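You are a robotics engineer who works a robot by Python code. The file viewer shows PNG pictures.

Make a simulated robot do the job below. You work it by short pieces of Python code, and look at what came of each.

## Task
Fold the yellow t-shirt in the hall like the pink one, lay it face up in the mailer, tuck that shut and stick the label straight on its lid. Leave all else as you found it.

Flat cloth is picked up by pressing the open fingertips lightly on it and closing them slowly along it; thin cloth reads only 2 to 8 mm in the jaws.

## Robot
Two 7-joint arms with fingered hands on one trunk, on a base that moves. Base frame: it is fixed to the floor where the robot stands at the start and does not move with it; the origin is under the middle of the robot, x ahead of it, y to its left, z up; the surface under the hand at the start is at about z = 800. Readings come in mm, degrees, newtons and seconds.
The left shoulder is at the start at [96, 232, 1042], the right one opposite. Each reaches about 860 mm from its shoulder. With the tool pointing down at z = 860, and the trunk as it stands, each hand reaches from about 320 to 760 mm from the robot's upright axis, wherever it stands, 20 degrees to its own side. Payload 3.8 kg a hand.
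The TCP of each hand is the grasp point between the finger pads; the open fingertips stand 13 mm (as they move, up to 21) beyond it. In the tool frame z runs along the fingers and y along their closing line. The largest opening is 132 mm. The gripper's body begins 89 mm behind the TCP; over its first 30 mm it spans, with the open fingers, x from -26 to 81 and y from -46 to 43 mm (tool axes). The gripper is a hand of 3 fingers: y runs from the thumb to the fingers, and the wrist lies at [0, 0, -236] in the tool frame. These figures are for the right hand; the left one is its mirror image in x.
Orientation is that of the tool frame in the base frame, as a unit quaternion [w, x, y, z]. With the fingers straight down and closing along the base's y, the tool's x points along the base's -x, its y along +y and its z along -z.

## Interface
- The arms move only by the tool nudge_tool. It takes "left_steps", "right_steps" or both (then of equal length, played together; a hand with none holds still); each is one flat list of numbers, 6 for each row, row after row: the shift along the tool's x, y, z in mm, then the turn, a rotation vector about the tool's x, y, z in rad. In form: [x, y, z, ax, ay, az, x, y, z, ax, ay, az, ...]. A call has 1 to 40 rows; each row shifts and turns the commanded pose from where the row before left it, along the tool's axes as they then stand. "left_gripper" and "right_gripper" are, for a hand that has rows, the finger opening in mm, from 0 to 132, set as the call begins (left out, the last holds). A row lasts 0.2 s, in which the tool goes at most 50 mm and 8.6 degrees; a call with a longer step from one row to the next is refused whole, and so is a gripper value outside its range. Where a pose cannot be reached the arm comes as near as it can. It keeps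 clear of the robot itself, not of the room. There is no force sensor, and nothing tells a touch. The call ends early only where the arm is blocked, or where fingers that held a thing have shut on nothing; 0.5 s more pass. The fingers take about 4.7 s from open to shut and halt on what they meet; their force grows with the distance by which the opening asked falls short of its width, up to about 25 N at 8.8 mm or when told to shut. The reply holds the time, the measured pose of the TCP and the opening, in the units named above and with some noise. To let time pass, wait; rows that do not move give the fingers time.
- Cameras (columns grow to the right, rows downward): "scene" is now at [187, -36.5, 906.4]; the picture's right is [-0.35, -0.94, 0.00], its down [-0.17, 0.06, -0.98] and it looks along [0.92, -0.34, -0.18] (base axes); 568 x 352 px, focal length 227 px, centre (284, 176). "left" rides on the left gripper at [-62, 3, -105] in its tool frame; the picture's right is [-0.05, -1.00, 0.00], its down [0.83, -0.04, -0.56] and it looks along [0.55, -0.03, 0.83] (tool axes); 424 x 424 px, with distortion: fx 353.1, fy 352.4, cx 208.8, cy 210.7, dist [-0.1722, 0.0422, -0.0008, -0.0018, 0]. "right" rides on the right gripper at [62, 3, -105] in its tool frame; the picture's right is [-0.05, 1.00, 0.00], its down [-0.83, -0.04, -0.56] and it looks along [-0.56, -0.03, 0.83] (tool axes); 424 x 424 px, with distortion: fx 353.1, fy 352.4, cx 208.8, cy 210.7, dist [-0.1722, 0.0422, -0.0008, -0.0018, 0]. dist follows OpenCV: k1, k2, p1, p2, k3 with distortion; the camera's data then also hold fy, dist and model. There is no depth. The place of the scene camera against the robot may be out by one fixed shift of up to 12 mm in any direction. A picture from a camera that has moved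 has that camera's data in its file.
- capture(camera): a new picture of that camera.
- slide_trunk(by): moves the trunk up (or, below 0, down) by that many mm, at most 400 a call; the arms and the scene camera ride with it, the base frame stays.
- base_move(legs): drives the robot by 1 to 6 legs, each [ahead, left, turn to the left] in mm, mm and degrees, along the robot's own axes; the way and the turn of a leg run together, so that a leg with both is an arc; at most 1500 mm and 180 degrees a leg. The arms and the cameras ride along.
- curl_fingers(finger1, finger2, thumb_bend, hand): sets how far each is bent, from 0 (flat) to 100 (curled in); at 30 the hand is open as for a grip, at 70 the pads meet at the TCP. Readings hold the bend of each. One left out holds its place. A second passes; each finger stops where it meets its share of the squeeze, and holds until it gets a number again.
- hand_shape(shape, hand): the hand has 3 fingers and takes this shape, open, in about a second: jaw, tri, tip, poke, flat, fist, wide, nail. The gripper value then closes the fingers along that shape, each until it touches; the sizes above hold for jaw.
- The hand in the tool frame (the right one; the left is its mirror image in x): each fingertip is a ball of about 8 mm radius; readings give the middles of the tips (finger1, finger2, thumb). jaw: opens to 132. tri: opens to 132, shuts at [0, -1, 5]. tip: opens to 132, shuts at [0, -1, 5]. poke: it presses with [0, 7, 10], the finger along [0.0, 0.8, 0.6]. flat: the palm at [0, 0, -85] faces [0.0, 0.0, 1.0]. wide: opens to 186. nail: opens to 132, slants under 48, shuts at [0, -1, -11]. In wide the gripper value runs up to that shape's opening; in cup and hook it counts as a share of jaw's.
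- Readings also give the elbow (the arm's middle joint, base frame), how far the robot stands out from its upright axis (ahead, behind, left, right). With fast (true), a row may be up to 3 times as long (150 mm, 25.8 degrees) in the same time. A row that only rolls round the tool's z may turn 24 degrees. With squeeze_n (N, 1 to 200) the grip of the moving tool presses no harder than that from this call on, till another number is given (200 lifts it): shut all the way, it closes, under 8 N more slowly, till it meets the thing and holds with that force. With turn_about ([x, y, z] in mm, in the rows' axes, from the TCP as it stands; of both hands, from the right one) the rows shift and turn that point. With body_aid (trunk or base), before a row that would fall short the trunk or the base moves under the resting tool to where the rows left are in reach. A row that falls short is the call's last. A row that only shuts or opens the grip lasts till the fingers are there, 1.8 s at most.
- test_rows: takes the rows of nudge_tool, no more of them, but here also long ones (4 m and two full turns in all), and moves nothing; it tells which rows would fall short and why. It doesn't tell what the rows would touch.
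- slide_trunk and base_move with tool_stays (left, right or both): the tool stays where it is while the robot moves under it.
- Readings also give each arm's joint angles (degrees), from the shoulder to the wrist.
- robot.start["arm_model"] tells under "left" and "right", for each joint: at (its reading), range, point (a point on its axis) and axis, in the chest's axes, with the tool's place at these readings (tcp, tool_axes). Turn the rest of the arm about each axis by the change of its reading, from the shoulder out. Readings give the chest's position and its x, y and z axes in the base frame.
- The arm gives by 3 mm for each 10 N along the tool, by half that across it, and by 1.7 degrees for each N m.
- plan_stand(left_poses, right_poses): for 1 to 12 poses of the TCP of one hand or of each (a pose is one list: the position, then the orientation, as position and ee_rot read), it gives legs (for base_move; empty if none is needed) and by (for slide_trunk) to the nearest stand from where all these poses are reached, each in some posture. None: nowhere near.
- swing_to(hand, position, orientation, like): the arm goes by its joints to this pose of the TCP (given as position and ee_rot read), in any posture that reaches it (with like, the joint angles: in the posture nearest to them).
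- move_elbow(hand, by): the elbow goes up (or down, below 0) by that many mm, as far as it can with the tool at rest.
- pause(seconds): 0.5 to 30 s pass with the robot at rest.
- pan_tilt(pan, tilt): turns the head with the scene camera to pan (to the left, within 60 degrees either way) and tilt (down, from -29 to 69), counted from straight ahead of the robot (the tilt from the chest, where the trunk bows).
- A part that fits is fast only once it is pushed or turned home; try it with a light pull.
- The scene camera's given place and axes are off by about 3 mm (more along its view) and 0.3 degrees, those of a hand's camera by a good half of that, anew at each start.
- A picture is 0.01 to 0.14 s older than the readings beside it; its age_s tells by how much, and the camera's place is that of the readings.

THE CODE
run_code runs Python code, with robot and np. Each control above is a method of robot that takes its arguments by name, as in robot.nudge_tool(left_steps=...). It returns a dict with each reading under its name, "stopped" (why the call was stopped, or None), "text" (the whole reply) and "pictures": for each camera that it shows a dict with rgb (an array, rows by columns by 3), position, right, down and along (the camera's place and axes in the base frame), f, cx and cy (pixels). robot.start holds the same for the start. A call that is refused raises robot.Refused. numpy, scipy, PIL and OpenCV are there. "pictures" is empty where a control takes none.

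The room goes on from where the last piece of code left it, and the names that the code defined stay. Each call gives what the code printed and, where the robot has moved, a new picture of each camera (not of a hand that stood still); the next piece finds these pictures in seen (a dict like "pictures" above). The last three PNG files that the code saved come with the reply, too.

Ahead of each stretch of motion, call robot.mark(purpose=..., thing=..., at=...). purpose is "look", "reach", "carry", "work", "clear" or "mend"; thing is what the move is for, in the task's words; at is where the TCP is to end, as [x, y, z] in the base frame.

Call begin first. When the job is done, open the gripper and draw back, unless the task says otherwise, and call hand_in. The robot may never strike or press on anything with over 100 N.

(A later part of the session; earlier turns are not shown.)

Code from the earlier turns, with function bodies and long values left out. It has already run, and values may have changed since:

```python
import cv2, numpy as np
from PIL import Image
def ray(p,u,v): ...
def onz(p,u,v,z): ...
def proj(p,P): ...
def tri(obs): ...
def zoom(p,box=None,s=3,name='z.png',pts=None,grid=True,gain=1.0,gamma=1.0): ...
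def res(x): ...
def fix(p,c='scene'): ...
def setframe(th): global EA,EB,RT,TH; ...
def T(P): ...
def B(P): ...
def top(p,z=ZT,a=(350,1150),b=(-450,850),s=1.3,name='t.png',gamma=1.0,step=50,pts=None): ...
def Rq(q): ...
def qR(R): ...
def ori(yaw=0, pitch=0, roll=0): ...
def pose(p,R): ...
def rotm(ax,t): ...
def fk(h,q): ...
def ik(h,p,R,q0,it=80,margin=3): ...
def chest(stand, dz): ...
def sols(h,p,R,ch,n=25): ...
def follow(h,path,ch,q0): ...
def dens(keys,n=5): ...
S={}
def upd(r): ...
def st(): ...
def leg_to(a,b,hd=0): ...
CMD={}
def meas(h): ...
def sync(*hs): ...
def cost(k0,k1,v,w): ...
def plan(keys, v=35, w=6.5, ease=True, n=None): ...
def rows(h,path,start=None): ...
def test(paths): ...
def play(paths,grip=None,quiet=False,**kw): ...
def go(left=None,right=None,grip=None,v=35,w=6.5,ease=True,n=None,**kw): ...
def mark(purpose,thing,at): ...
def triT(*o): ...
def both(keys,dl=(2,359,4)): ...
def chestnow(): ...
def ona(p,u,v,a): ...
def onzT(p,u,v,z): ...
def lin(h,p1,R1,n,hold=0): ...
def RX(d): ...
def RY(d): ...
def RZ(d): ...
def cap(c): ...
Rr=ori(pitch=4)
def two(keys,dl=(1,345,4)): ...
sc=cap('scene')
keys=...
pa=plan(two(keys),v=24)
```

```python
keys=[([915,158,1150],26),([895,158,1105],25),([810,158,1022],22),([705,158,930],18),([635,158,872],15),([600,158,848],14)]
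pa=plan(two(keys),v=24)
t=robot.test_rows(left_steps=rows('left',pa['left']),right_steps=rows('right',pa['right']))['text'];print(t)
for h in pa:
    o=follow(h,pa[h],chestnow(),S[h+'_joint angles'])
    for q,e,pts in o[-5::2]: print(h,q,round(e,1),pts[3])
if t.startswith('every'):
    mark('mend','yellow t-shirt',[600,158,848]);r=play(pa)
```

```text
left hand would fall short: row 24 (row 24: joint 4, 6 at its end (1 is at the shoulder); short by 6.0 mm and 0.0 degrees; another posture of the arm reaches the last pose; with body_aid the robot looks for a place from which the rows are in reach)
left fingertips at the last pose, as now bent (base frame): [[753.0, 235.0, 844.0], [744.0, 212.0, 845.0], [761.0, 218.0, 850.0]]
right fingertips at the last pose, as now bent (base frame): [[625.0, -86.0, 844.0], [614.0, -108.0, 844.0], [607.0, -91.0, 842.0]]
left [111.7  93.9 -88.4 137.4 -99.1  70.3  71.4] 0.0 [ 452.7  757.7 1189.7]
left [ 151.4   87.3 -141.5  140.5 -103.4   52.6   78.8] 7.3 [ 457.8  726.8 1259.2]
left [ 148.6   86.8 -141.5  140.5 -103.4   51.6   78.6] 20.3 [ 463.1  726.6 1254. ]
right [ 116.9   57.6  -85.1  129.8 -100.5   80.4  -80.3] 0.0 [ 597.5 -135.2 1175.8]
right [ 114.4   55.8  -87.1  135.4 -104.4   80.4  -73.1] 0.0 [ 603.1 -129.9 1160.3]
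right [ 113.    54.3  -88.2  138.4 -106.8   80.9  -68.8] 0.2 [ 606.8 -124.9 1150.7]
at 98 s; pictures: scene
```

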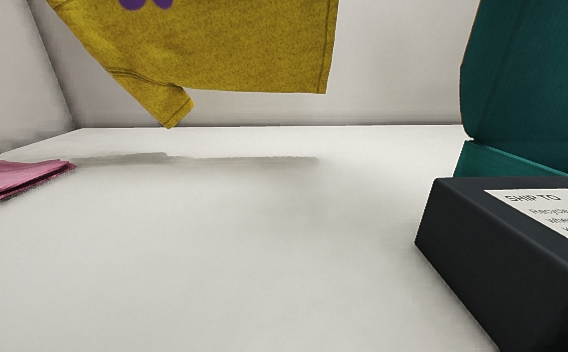

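```python
kl=[26,25,20,13,8,5]
keys=[([915,158,1150],26),([895,158,1105],25),([810,158,1022],22),([705,158,930],18),([637,158,874],15),([602,158,850],13)]
k2=two(keys);k2['left']=[(p,RY(-t)@ori(yaw=180)) for (p,_),t in zip(k2['left'],kl)]
pa=plan(k2,v=24)
t=robot.test_rows(left_steps=rows('left',pa['left']),right_steps=rows('right',pa['right']))['text'];print(t)
for h in pa:
    o=follow(h,pa[h],chestnow(),S[h+'_joint angles'])
    for q,e,pts in o[-5::2]: print(h,q,round(e,1),pts[3])
if t.startswith('every'):
    mark('mend','yellow t-shirt',[602,158,850]);r=play(pa)
```

```text
every row is in reach
left fingertips at the last pose, as now bent (base frame): [[754.0, 234.0, 847.0], [745.0, 212.0, 848.0], [762.0, 218.0, 850.0]]
right fingertips at the last pose, as now bent (base frame): [[627.0, -87.0, 846.0], [615.0, -108.0, 846.0], [608.0, -92.0, 844.0]]
left [112.6  91.4 -87.9 131.7 -90.7  73.2  66. ] 0.0 [ 465.4  751.  1190. ]
left [109.7  92.7 -90.  137.  -93.2  71.4  69.4] 0.0 [ 459.   756.3 1183.5]
left [108.   93.2 -91.2 139.6 -94.6  70.6  71.2] 0.1 [ 456.1  758.7 1179.9]
right [ 117.1   57.7  -85.   129.5 -100.2   80.4  -80.7] 0.0 [ 597.2 -135.4 1176.6]
right [ 114.6   56.   -86.8  134.8 -103.5   80.3  -74. ] 0.0 [ 602.5 -130.7 1161.5]
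right [ 113.1   54.8  -87.8  137.4 -105.1   80.4  -70.3] 0.1 [ 605.8 -126.7 1152.3]
left [601.7 503.1 853.7] z [0.09, -0.0, -1.0] y [-1.0, 0.0, -0.09] w 0.0 elb [ 456.3  759.1 1179.9] q [107.1, 93.1, -90.8, 139.7, -95.0, 70.4, 71.3]
right [601.6 157.5 849.5] z [0.23, -0.01, -0.97] y [0.97, -0.0, 0.23] w 0.0 elb [ 605.7 -123.7 1159. ] q [114.2, 54.4, -89.5, 137.3, -105.3, 79.5, -69.5]
base [235.1 239.3] -0.2 trunk [-402.0, 80.0] t 103.6 stopped None
left err [-1.3  0.1 -0.3] 0.2 tips [[-12.1, 5.2, 6.1], [12.3, 3.7, 4.7], [-0.6, -10.3, 4.4]]
right err [-0.4 -0.5 -0.5] 0.4 tips [[12.4, 6.9, 5.9], [-12.2, 5.4, 5.0], [0.2, -6.4, 4.7]]
at 104 s; pictures: scene, right, left
```

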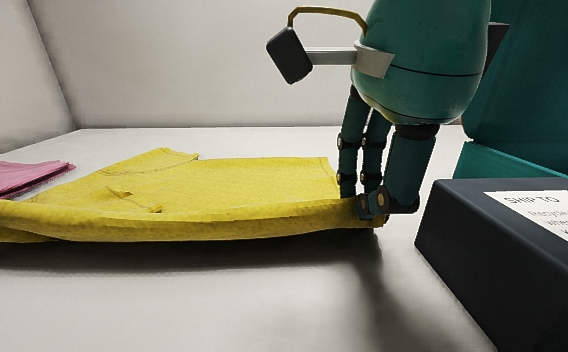

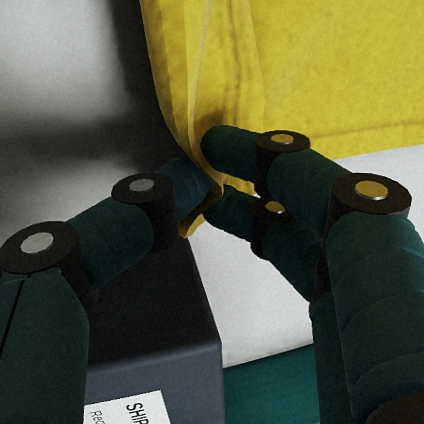

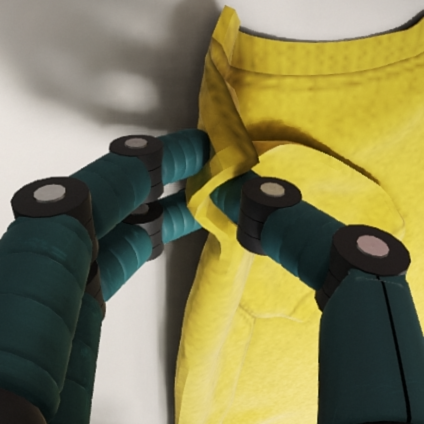

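```python
mark('clear','yellow t-shirt',[610,158,900])
r=play({'left':lin('left',[605,503,850],CMD['left'][1],8),'right':lin('right',[603,158,846],CMD['right'][1],8)},grip={'left':75,'right':75},quiet=True)
mark('reach','yellow t-shirt',[760,200,980])
pa=plan({'left':[([612,503,900],RY(-4)@ori(yaw=180)),([700,490,975],ori(yaw=180)),([800,480,985],ori(yaw=180))],'right':[([610,160,896],ori(pitch=10)),([680,190,970],ori(pitch=4)),([750,220,980],ori(pitch=0))]})
test(pa);r=play(pa)
```

```text
every row is in reach
left fingertips at the last pose, as now bent (base frame): [[887.0, 151.0, 979.0], [878.0, 129.0, 979.0], [967.0, 103.0, 980.0]]
right fingertips at the last pose, as now bent (base frame): [[821.0, -104.0, 975.0], [811.0, -126.0, 975.0], [732.0, -78.0, 976.0]]
left [799.  480.6 984.1] z [0.0, -0.01, -1.0] y [-1.0, 0.0, -0.0] w 75.1 elb [ 561.7  664.1 1201. ] q [119.6, 68.4, -82.9, 85.3, -74.6, 91.9, 42.9]
right [749.  219.6 980.3] z [-0.0, -0.0, -1.0] y [1.0, -0.0, -0.0] w 74.7 elb [ 619.8  -48.9 1200.9] q [124.1, 42.8, -79.3, 85.5, -74.8, 91.6, -110.1]
base [235.  239.2] -0.2 trunk [-402.0, 80.0] t 109.1 stopped None
left err [-1.   0.6 -0.9] 0.4 tips [[-11.9, 44.6, 5.2], [11.9, 45.3, 4.6], [-0.4, -46.6, 4.5]]
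right err [-1.  -0.4  0.3] 0.2 tips [[12.4, 45.4, 5.4], [-11.6, 44.6, 4.6], [0.0, -46.9, 4.2]]
at 109 s; pictures: scene, right, left
```

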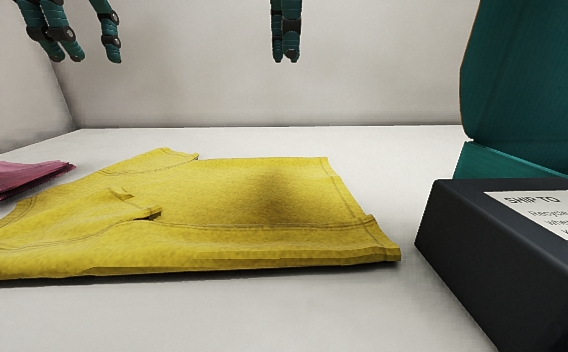

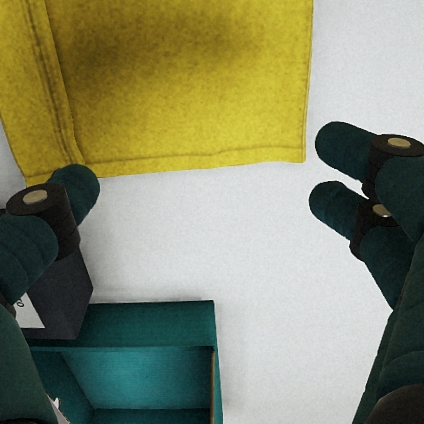

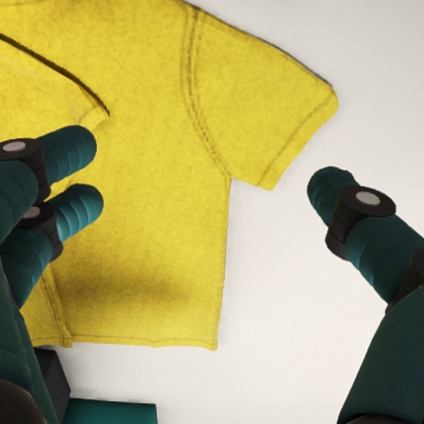

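```python
P12=dict(seen)
top(P12['left'],z=809,a=(540,960),b=(100,580),s=2.5,name='a.png')
top(P12['right'],z=804,a=(540,900),b=(80,320),s=2.5,name='b.png')
top(P12['scene'],z=806,a=(520,960),b=(60,620),s=2,name='c.png')
```

```text
at 109 s; pictures: a.png, b.png, c.png
```

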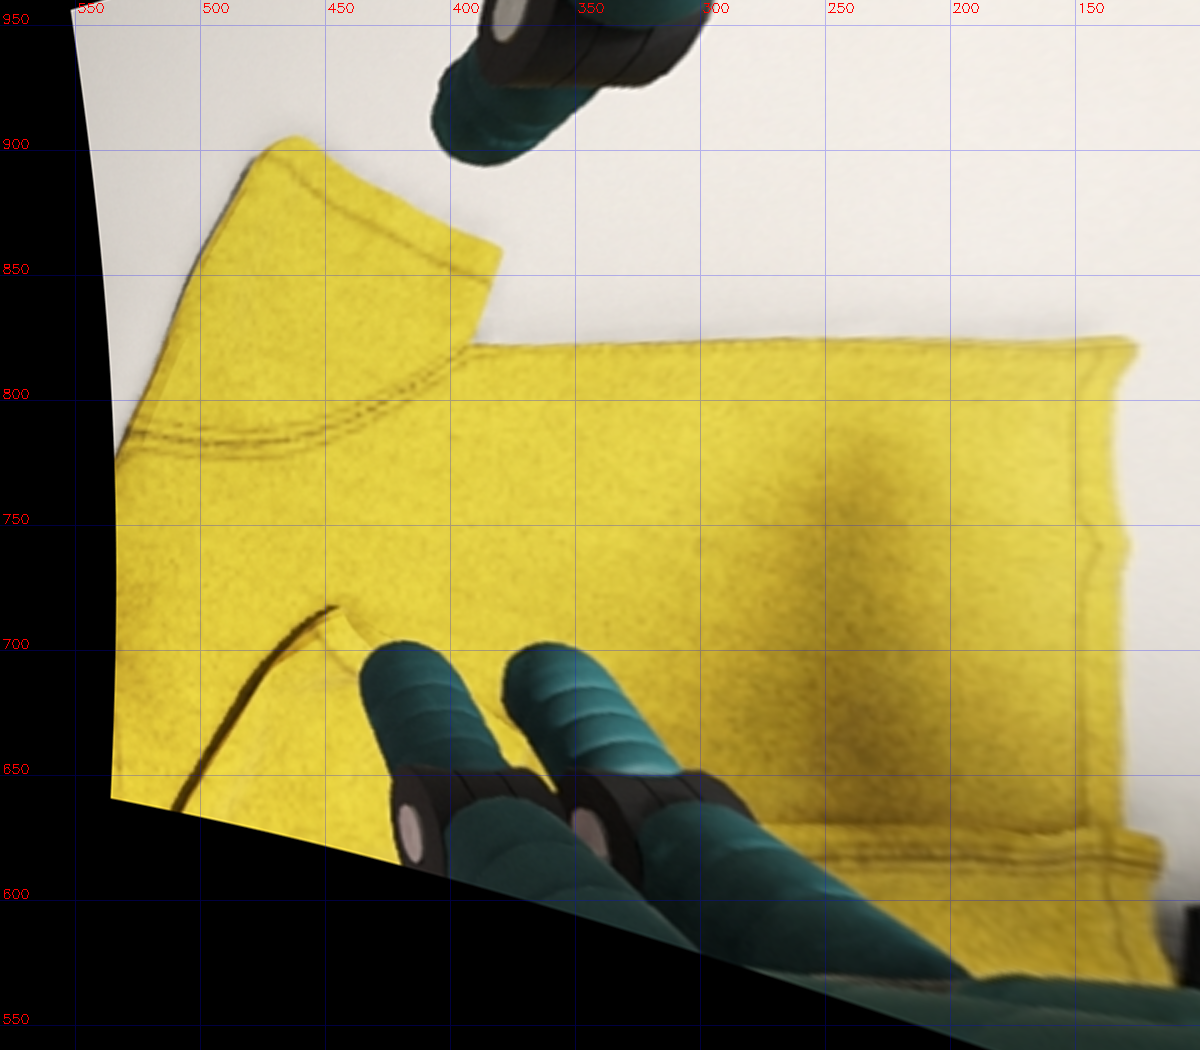

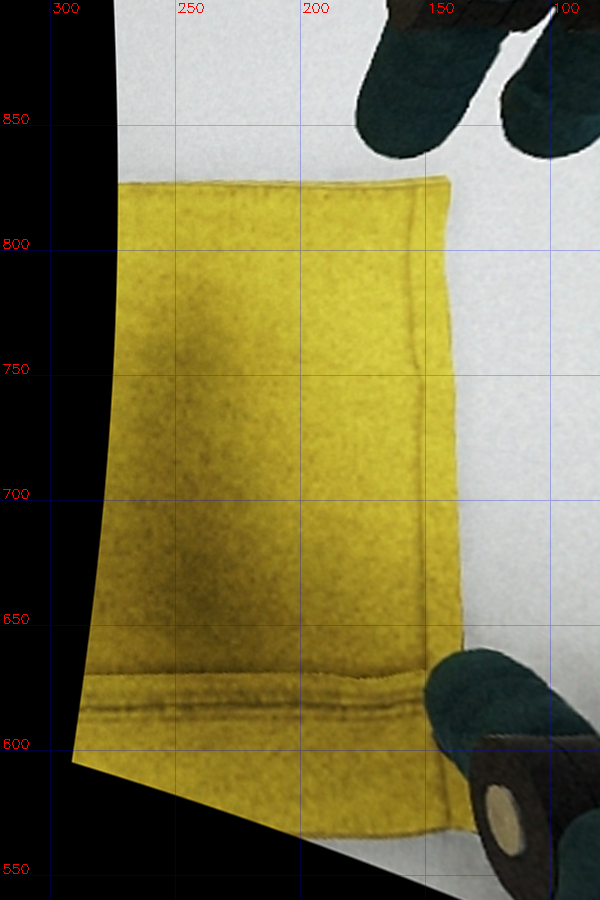

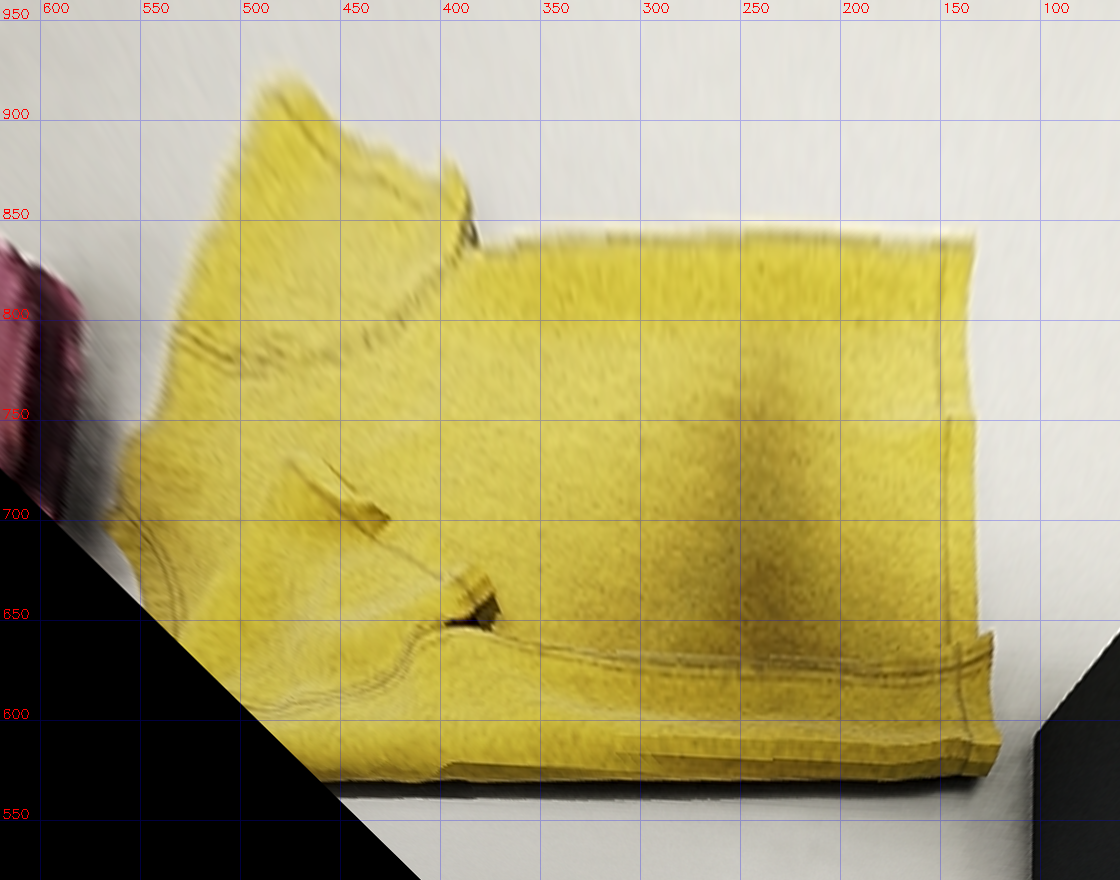

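```python
def segd(p,a,b):
    t=np.clip((p-a)@(b-a)/((b-a)@(b-a)),0,1);return np.linalg.norm(a+t*(b-a)-p)
Rl=RY(3)@ori(yaw=180);Rr=RX(-3)@ori(pitch=-2)
pa=plan({'left':[([880,442,890],Rl),([884,437,845],Rl)],'right':[([812,175,885],Rr),([819,167,841],Rr)]})
test(pa)
for h in pa:
    o=follow(h,pa[h]+[(pa[h][-1][0]-[0,0,28],pa[h][-1][1])],chestnow(),S[h+'_joint angles'])
    for q,e,pts in o[1::2]+o[-1:]: print(h,q,round(e,1),pts[3],[round(segd(np.array(c),pts[3],pts[5])) for c in([738,0,1063],[738,-52,1088],[738,-62,1150])])
```

```text
every row is in reach
left fingertips at the last pose, as now bent (base frame): [[948.0, 78.0, 842.0], [938.0, 56.0, 842.0], [1027.0, 30.0, 838.0]]
right fingertips at the last pose, as now bent (base frame): [[862.0, -180.0, 834.0], [853.0, -202.0, 836.0], [774.0, -154.0, 839.0]]
left [118.5  61.8 -83.9  75.8 -75.6  91.6  39.7] 0.1 [ 584.6  635.5 1190.4] [497, 540, 540]
left [115.5  52.  -85.1  61.1 -76.7  89.8  33.8] 0.1 [ 611.5  591.8 1164.6] [481, 526, 530]
left [111.9  45.9 -86.1  52.8 -77.5  87.   30.4] 0.1 [ 623.8  565.7 1136.4] [470, 517, 527]
left [109.3  44.  -86.6  51.2 -78.3  84.2  29.9] 0.1 [ 626.3  559.9 1119.4] [465, 514, 528]
left [107.   42.7 -87.1  50.  -79.   81.7  29.4] 0.1 [ 627.1  556.8 1104.4] [465, 515, 532]
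right [ 122.1   42.4  -80.5   81.5  -76.4   91.  -114.5] 0.0 [ 622.9  -49.5 1189.6] [149, 144, 113]
right [ 118.4   40.9  -82.8   75.2  -79.    89.4 -120.6] 0.0 [ 628.1  -46.7 1166.3] [117, 119, 99]
right [ 114.4   39.   -84.9   70.8  -81.4   86.5 -124.4] 0.0 [ 631.8  -43.1 1140.4] [85, 98, 95]
right [ 111.7   38.2  -86.    69.5  -83.    83.8 -125.4] 0.1 [ 632.8  -43.  1123.9] [67, 89, 98]
right [ 109.4   37.   -86.9   68.5  -84.4   81.4 -125.6] 0.0 [ 633.4  -40.3 1108.8] [57, 87, 106]
at 109 s; pictures: scene
```

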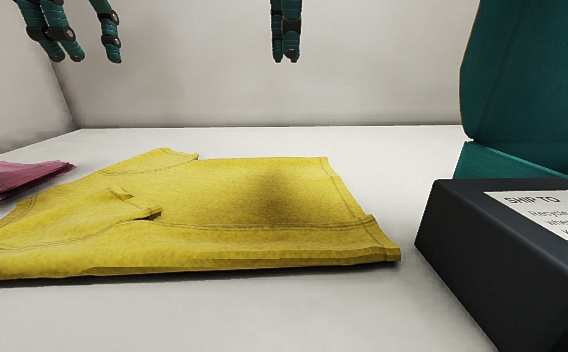

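```python
mark('reach','yellow t-shirt',[819,167,841])
upd(robot.move_elbow(hand='right',by=55));st()
r=play(pa,grip={'left':42,'right':42})
def arm(h):
    c,Rc=chestnow();return fk(h,S[h+'_joint angles'])[2]@Rc.T+c
pts=arm('right');print([round(segd(np.array(c),pts[3],pts[5])) for c in([738,0,1063],[738,-52,1088],[738,-62,1150])])
a=top(cap('left'),z=809,a=(800,960),b=(360,520),s=4,name=None,step=20);b=top(cap('right'),z=806,a=(740,900),b=(90,250),s=4,name=None,step=20)
Image.fromarray(np.hstack([a,b])).save('a.png')
```

```text
left [799.1 480.2 984.1] z [0.0, -0.0, -1.0] y [-1.0, 0.0, -0.0] w 75.1 elb [ 560.9  663.7 1204.1] q [120.9, 68.7, -84.5, 85.5, -73.9, 91.2, 42.8]
right [749.5 219.8 979.5] z [-0.0, -0.0, -1.0] y [1.0, -0.0, -0.0] w 74.7 elb [ 599.   -33.7 1262.1] q [138.1, 42.8, -100.6, 85.5, -60.7, 78.5, -115.2]
base [235.  239.2] -0.2 trunk [-402.0, 80.0] t 110.2 stopped None
left [883.2 437.6 844. ] z [-0.05, -0.0, -1.0] y [-1.0, 0.0, 0.05] w 40.7 elb [ 625.7  562.1 1120. ] q [109.2, 44.3, -86.9, 51.7, -78.0, 83.7, 29.9]
right [818.9 166.8 841.3] z [-0.04, -0.05, -1.0] y [1.0, -0.0, -0.04] w 41.8 elb [ 630.1  -24.8 1172.1] q [122.0, 37.1, -105.4, 69.4, -67.8, 72.9, -128.2]
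base [235.  239.2] -0.2 trunk [-402.0, 80.0] t 112.2 stopped None
left err [-0.8  0.6 -1. ] 0.3 tips [[-11.6, 28.7, 4.3], [11.5, 30.0, 4.9], [-0.1, -30.1, 3.4]]
right err [-0.1 -0.2  0.3] 0.1 tips [[12.1, 28.3, 5.4], [-12.3, 29.0, 5.3], [-0.4, -30.3, 4.0]]
[95, 114, 103]
at 112 s; pictures: scene, right, left, a.png
```

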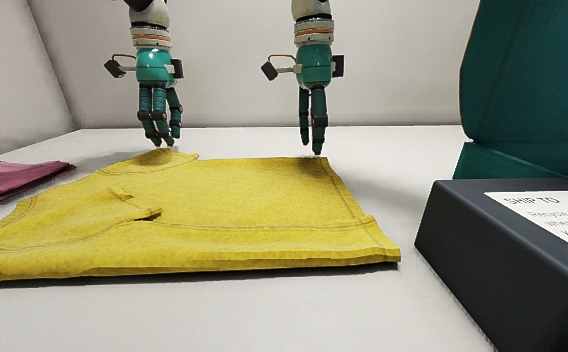

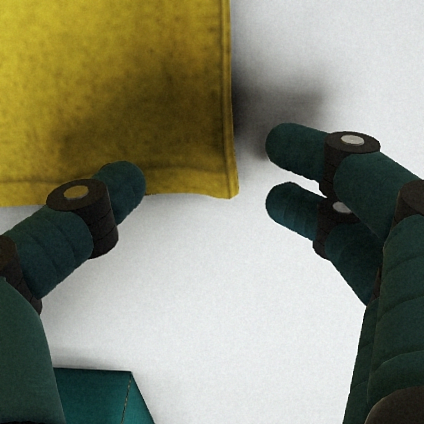

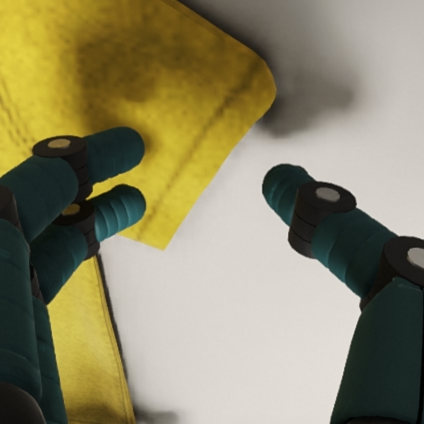

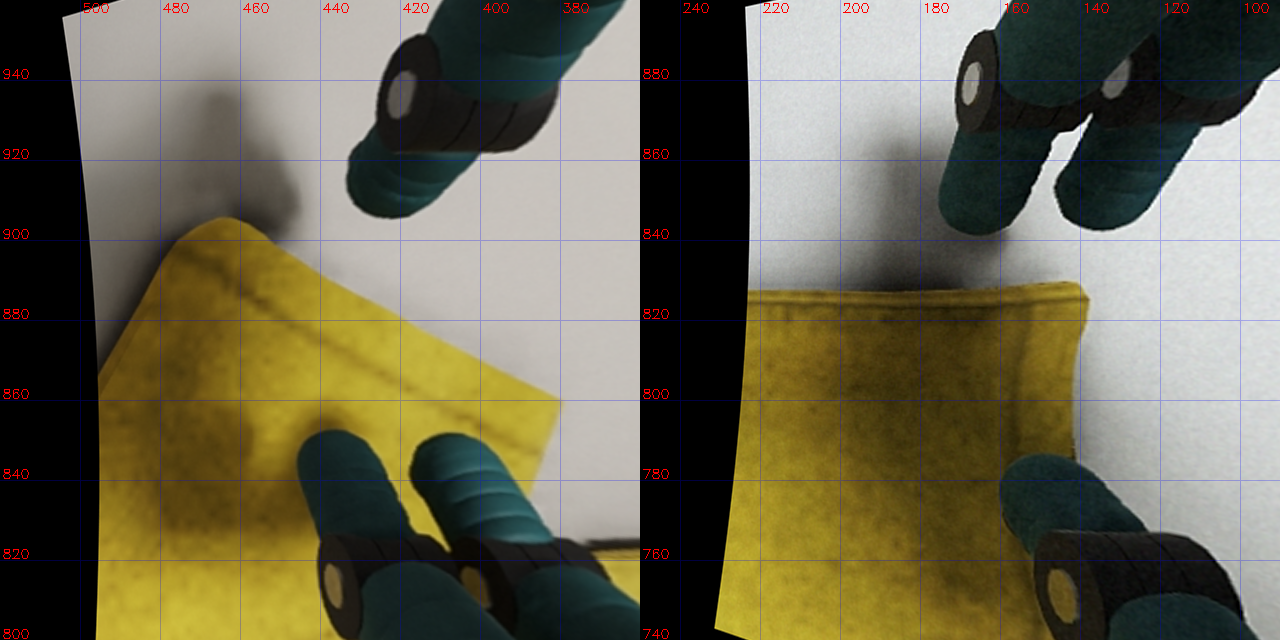

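```python
mark('work','yellow t-shirt',[801,166,812])
r=go(left=[([886,441,824],Rl),([886,441,816],Rl)],right=[([820,166,819],Rr),([820,166,811],Rr)],v=[15,5],quiet=True)
for h in CMD: print(h,meas(h)[0]-CMD[h][0])
r=play({'left':lin('left',[867,441,816.5],Rl,7,3),'right':lin('right',[801,166,811.5],Rr,7,3)},grip={'left':0,'right':0})
```

```text
left [-0.4  0.1  0.9]
right [-0.9 -0.4  1.2]
left [866.1 441.  817.4] z [-0.05, -0.0, -1.0] y [-1.0, 0.0, 0.05] w 0.0 elb [ 620.   580.  1111.1] q [106.6, 47.2, -87.4, 59.0, -79.3, 80.3, 33.6]
right [800.5 166.5 813.5] z [-0.03, -0.05, -1.0] y [1.0, -0.0, -0.03] w 0.0 elb [ 630.6  -33.4 1161.9] q [120.2, 38.1, -106.2, 74.7, -70.4, 69.3, -124.2]
base [235.1 239.3] -0.2 trunk [-402.0, 80.0] t 116.4 stopped None
left err [-0.9  0.   0.9] 0.1 tips [[-11.8, 5.0, 5.9], [11.2, 4.1, 4.3], [0.4, -6.7, 5.5]]
right err [-0.5  0.5  2. ] 0.1 tips [[12.2, 6.9, 6.5], [-12.4, 6.2, 6.3], [0.4, -9.6, 5.8]]
at 116 s; pictures: scene, right, left
```

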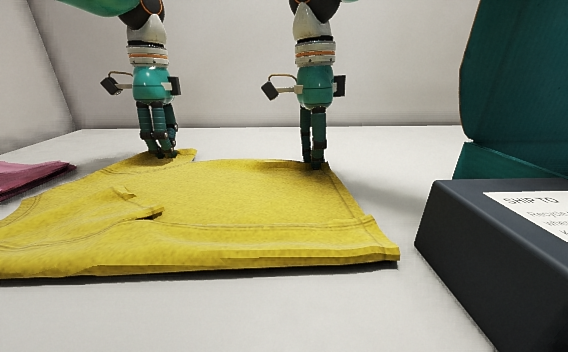

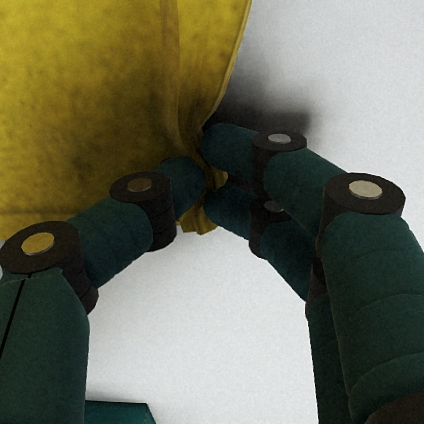

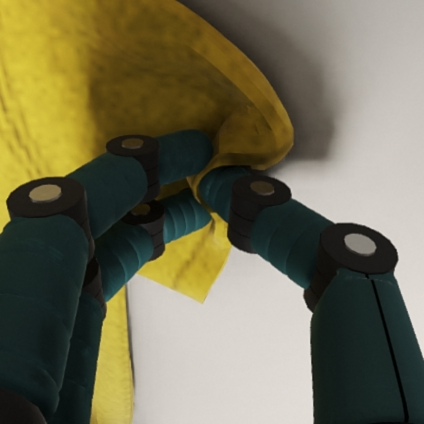

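```python
def OL(t): return RY(-t)@ori(yaw=180)
mark('work','yellow t-shirt',[648,440,836])
pa=plan({'left':[([860,441,850],OL(-2)),([830,440,900],OL(0)),([750,439,928],OL(5)),([682,439,893],OL(10)),([648,439,836],OL(14))],
 'right':[([798,166,829],ori(pitch=0)),([786,166,848],ori(pitch=3)),([750,166,861],ori(pitch=12)),([715,166,850],ori(pitch=22)),([695,166,826],ori(pitch=28))]},v=20)
t=robot.test_rows(left_steps=rows('left',pa['left']),right_steps=rows('right',pa['right']))['text'];print(t)
if t.startswith('every'):
    r=play(pa)
    a=top(cap('left'),z=813,a=(540,800),b=(280,560),s=3,name=None,step=20);b=top(cap('right'),z=808,a=(540,800),b=(90,250),s=3,name=None,step=20)
    Image.fromarray(np.hstack([a,b])).save('a.png')
```

```text
every row is in reach
left fingertips at the last pose, as now bent (base frame): [[771.0, 157.0, 828.0], [762.0, 135.0, 829.0], [776.0, 142.0, 832.0]]
right fingertips at the last pose, as now bent (base frame): [[716.0, -117.0, 823.0], [706.0, -139.0, 823.0], [698.0, -122.0, 817.0]]
left [647.1 439.3 834.9] z [0.24, -0.0, -0.97] y [-0.97, -0.0, -0.24] w 0.0 elb [ 526.2  716.  1159. ] q [106.6, 78.0, -91.3, 137.0, -109.4, 70.6, 87.4]
right [694.7 166.2 826.3] z [0.47, -0.0, -0.88] y [0.88, -0.0, 0.47] w 0.0 elb [ 610.  -61. 1227.] q [131.7, 45.6, -117.8, 128.1, -122.9, 61.5, -57.8]
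base [235.  239.2] -0.2 trunk [-402.0, 80.0] t 120.9 stopped None
left err [-0.9  0.3 -1.1] 0.2 tips [[-11.8, 5.0, 5.9], [11.8, 3.1, 5.5], [0.4, -6.7, 5.5]]
right err [-0.3  0.2  0.3] 0.2 tips [[12.1, 7.6, 6.6], [-11.9, 3.9, 6.0], [0.6, -6.9, 5.3]]
at 121 s; pictures: scene, right, left, a.png
```

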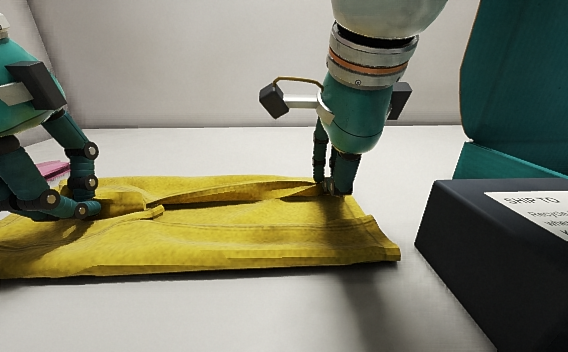

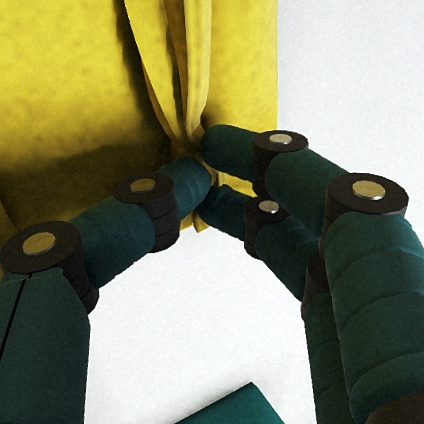

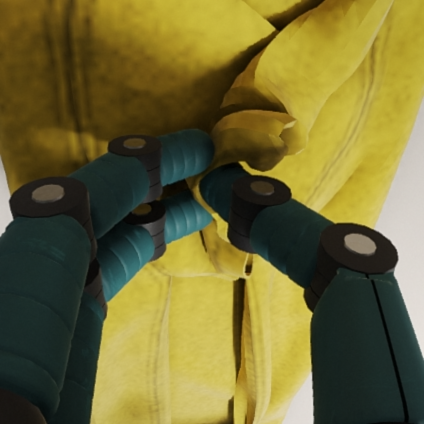

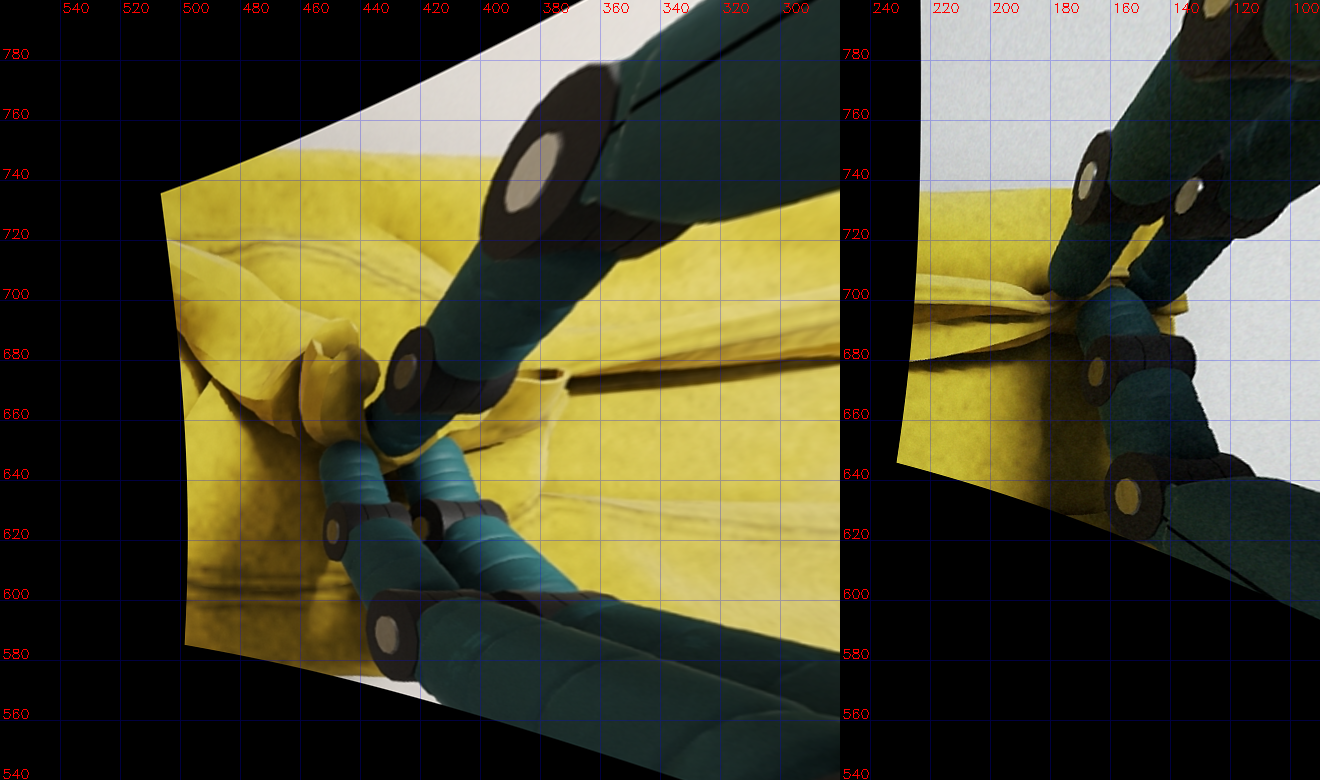

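```python
mark('clear','yellow t-shirt',[625,439,900])
r=play({'left':lin('left',[622,439,836],OL(5),7),'right':lin('right',[672,166,826],ori(pitch=20),7)},grip={'left':42,'right':42},quiet=True)
pa=plan({'left':[([621,439,880],OL(3)),([665,420,990],ori(yaw=150)),([700,330,1010],ori(yaw=110))],'right':[([668,166,875],ori(pitch=15)),([640,120,970],ori(pitch=5)),([610,10,1010],ori())]})
t=robot.test_rows(left_steps=rows('left',pa['left']),right_steps=rows('right',pa['right']))['text'];print(t)
mark('reach','yellow t-shirt',[700,330,1010])
if t.startswith('every'): r=play(pa,grip={'left':100})
```

```text
every row is in reach
left fingertips at the last pose, as now bent (base frame): [[787.0, 53.0, 1004.0], [763.0, 54.0, 1004.0], [771.0, -6.0, 1005.0]]
right fingertips at the last pose, as now bent (base frame): [[594.0, -234.0, 1005.0], [585.0, -256.0, 1006.0], [535.0, -221.0, 1006.0]]
left [ 699.4  330.9 1009.2] z [0.0, 0.0, -1.0] y [-0.34, 0.94, 0.0] w 99.2 elb [ 590.4  608.  1218.1] q [124.6, 57.7, -76.3, 103.2, -70.9, 93.3, 3.8]
right [ 609.    10.4 1010.1] z [0.0, 0.0, -1.0] y [1.0, 0.0, 0.0] w 43.3 elb [ 449.8 -242.5 1270.9] q [150.7, 88.8, -108.4, 128.6, -62.7, 82.6, -117.2]
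base [235.  239.2] -0.2 trunk [-402.0, 80.0] t 126.9 stopped None
left err [-0.6  0.9 -0.8] 0.1 tips [[-11.2, 58.0, 5.1], [12.5, 56.6, 4.2], [-0.6, -59.6, 4.4]]
right err [-1.   0.4  0.1] 0.4 tips [[11.4, 29.1, 5.7], [-11.7, 29.4, 5.2], [0.3, -29.0, 4.0]]
at 127 s; pictures: scene, right, left
```

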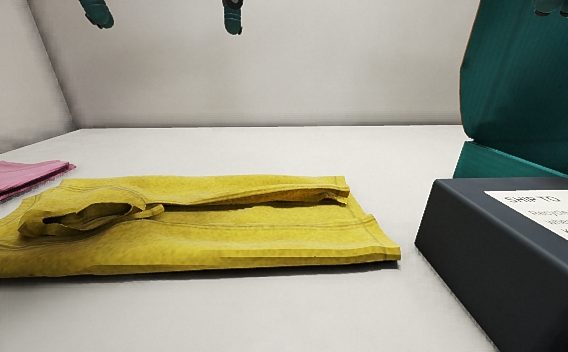

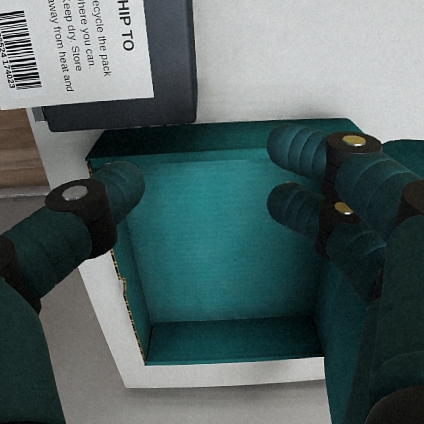

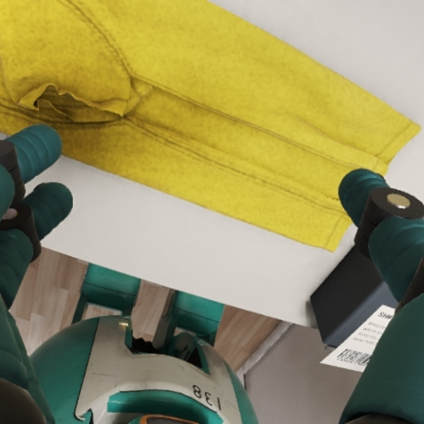

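```python
P13=dict(seen)
top(P13['left'],z=812,a=(520,800),b=(80,600),s=3,name='a.png')
zoom(P13['scene'],(0,160,420,290),s=4,name='b.png')
top(P13['scene'],z=808,a=(520,860),b=(60,620),s=2,name='c.png')
```

```text
at 127 s; pictures: a.png, b.png, c.png
```

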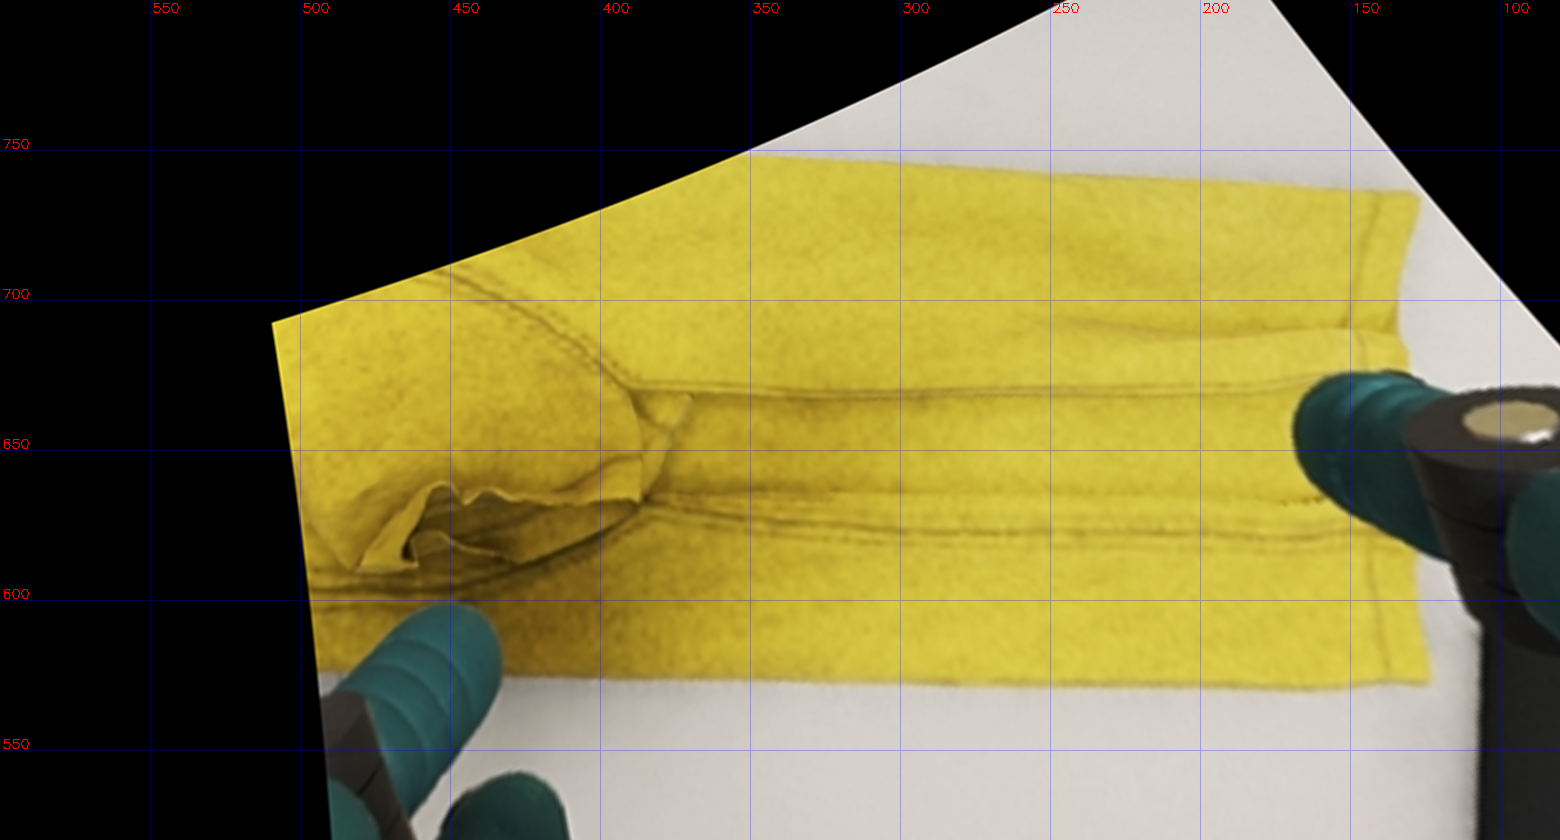

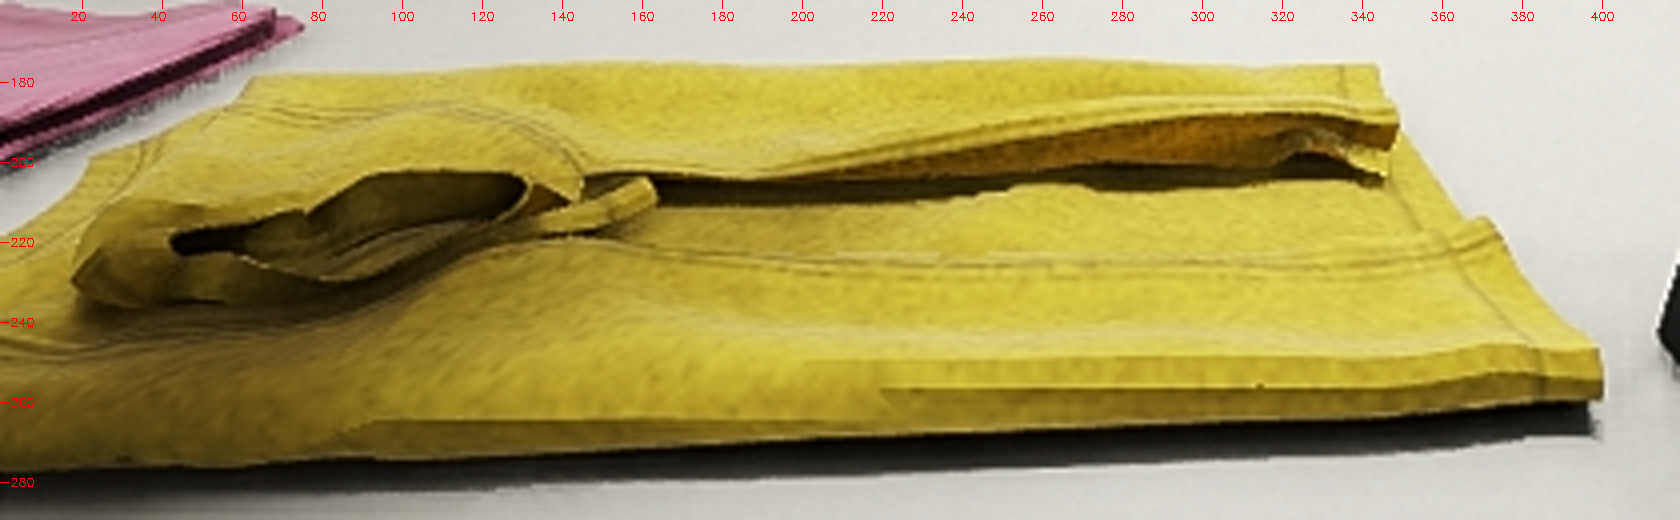

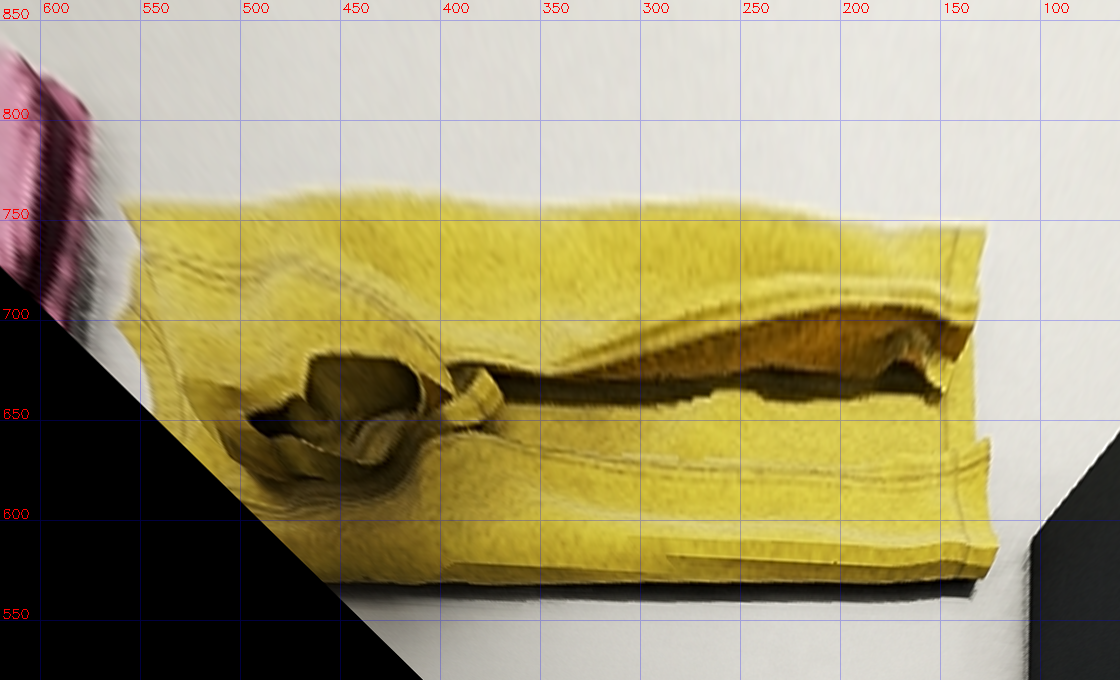

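```python
Rh=RX(3)@ori(yaw=90)
mark('reach','yellow t-shirt',[653,138,816])
pa=plan({'left':[([665,175,920],ori(yaw=94)),([653,139,850],Rh)]});test(pa)
r=play(pa,grip={'left':42})
top(cap('left'),z=809,a=(560,750),b=(70,230),s=4,name='a.png',step=20)
fold=[([653,160,850],ori(yaw=90)),([654,215,935],ori(yaw=90)),([657,335,985],ori(yaw=90)),([659,440,932],RX(-6)@ori(yaw=90)),([661,498,868],RX(-10)@ori(yaw=90)),([661,513,840],RX(-12)@ori(yaw=90))]
o=follow('left',dens([CMD['left']]+fold),chestnow(),S['left_joint angles'])
for q,e,pts in o[4::5]: print(q,round(e,1),pts[3])
```

```text
every row is in reach
left fingertips at the last pose, as now bent (base frame): [[688.0, -83.0, 848.0], [666.0, -75.0, 848.0], [630.0, -186.0, 843.0]]
left [652.4 139.8 849.5] z [-0.0, 0.05, -1.0] y [0.0, 1.0, 0.05] w 41.4 elb [ 631.5  420.8 1143. ] q [119.8, 21.2, -86.6, 88.3, -83.2, 81.2, 1.4]
right [ 609.1   10.6 1010.3] z [0.0, 0.0, -1.0] y [1.0, 0.0, 0.0] w 43.3 elb [ 450.1 -242.7 1269.9] q [150.9, 88.8, -108.3, 128.6, -62.6, 82.7, -117.1]
base [235.  239.2] -0.2 trunk [-402.0, 80.0] t 129.4 stopped None
left err [-0.6  0.8 -0.5] 0.2 tips [[-12.2, 28.9, 5.5], [12.2, 29.2, 5.5], [0.4, -29.6, 4.3]]
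[118.4  26.8 -86.2  94.6 -84.6  78.5   2.3] 0.1 [ 635.4  453.  1143. ]
[123.6  39.1 -80.7 103.2 -76.9  84.7   0.1] 0.0 [ 625.9  512.  1192.2]
[123.5  60.9 -76.9 114.5 -71.3  89.5  -8.9] 0.0 [ 583.1  624.7 1214.2]
[111.2  81.9 -77.2 122.7 -75.2  80.1 -24.7] 0.0 [ 509.9  723.4 1183.9]
[100.5  90.7 -80.7 122.  -78.6  68.9 -37.9] 0.0 [ 466.3  756.7 1165.6]
[ 96.3  92.1 -82.3 120.5 -79.3  63.7 -42.6] 0.1 [ 457.1  762.9 1158.4]
at 129 s; pictures: scene, left, a.png
```

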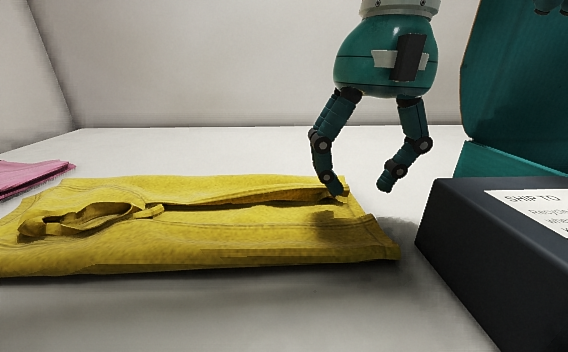

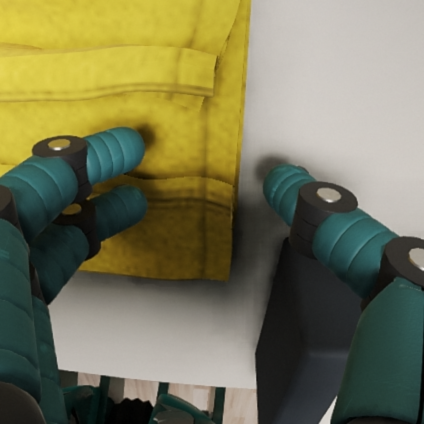

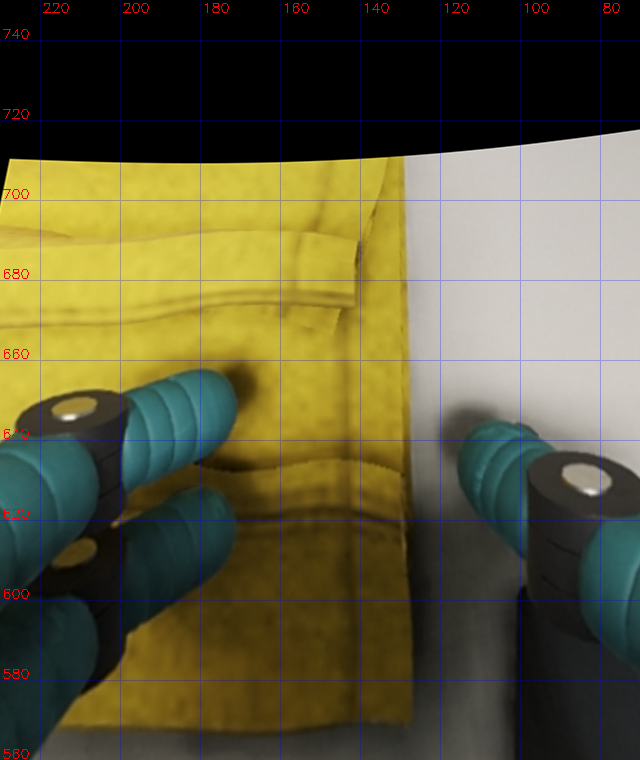

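```python
mark('work','yellow t-shirt',[650,156,816])
r=go(left=[([651,137,824],Rh),([651,137,815],Rh)],v=[15,5],quiet=True);print(meas('left')[0]-CMD['left'][0])
r=play({'left':lin('left',[651,156,815.5],Rh,7,3)},grip={'left':0})
zoom(cap('left'),(100,40,320,300),s=4,name='a.png',gamma=0.7)
```

```text
[-0.4  0.2  2.2]
left [650.5 156.3 818. ] z [-0.0, 0.05, -1.0] y [0.0, 1.0, 0.05] w 0.0 elb [ 634.5  433.8 1126. ] q [116.7, 22.8, -88.8, 91.2, -86.5, 78.5, 2.5]
right [ 608.8   10.6 1010. ] z [0.0, 0.0, -1.0] y [1.0, 0.0, 0.0] w 43.3 elb [ 450.1 -242.7 1269.9] q [150.8, 88.8, -108.3, 128.6, -62.7, 82.6, -117.1]
base [235.  239.2] -0.2 trunk [-402.0, 80.0] t 133.1 stopped None
left err [-0.5  0.3  2.5] 0.2 tips [[-12.4, 4.0, 5.9], [11.9, 4.2, 6.2], [-0.7, -8.4, 4.5]]
at 133 s; pictures: scene, left, a.png
```

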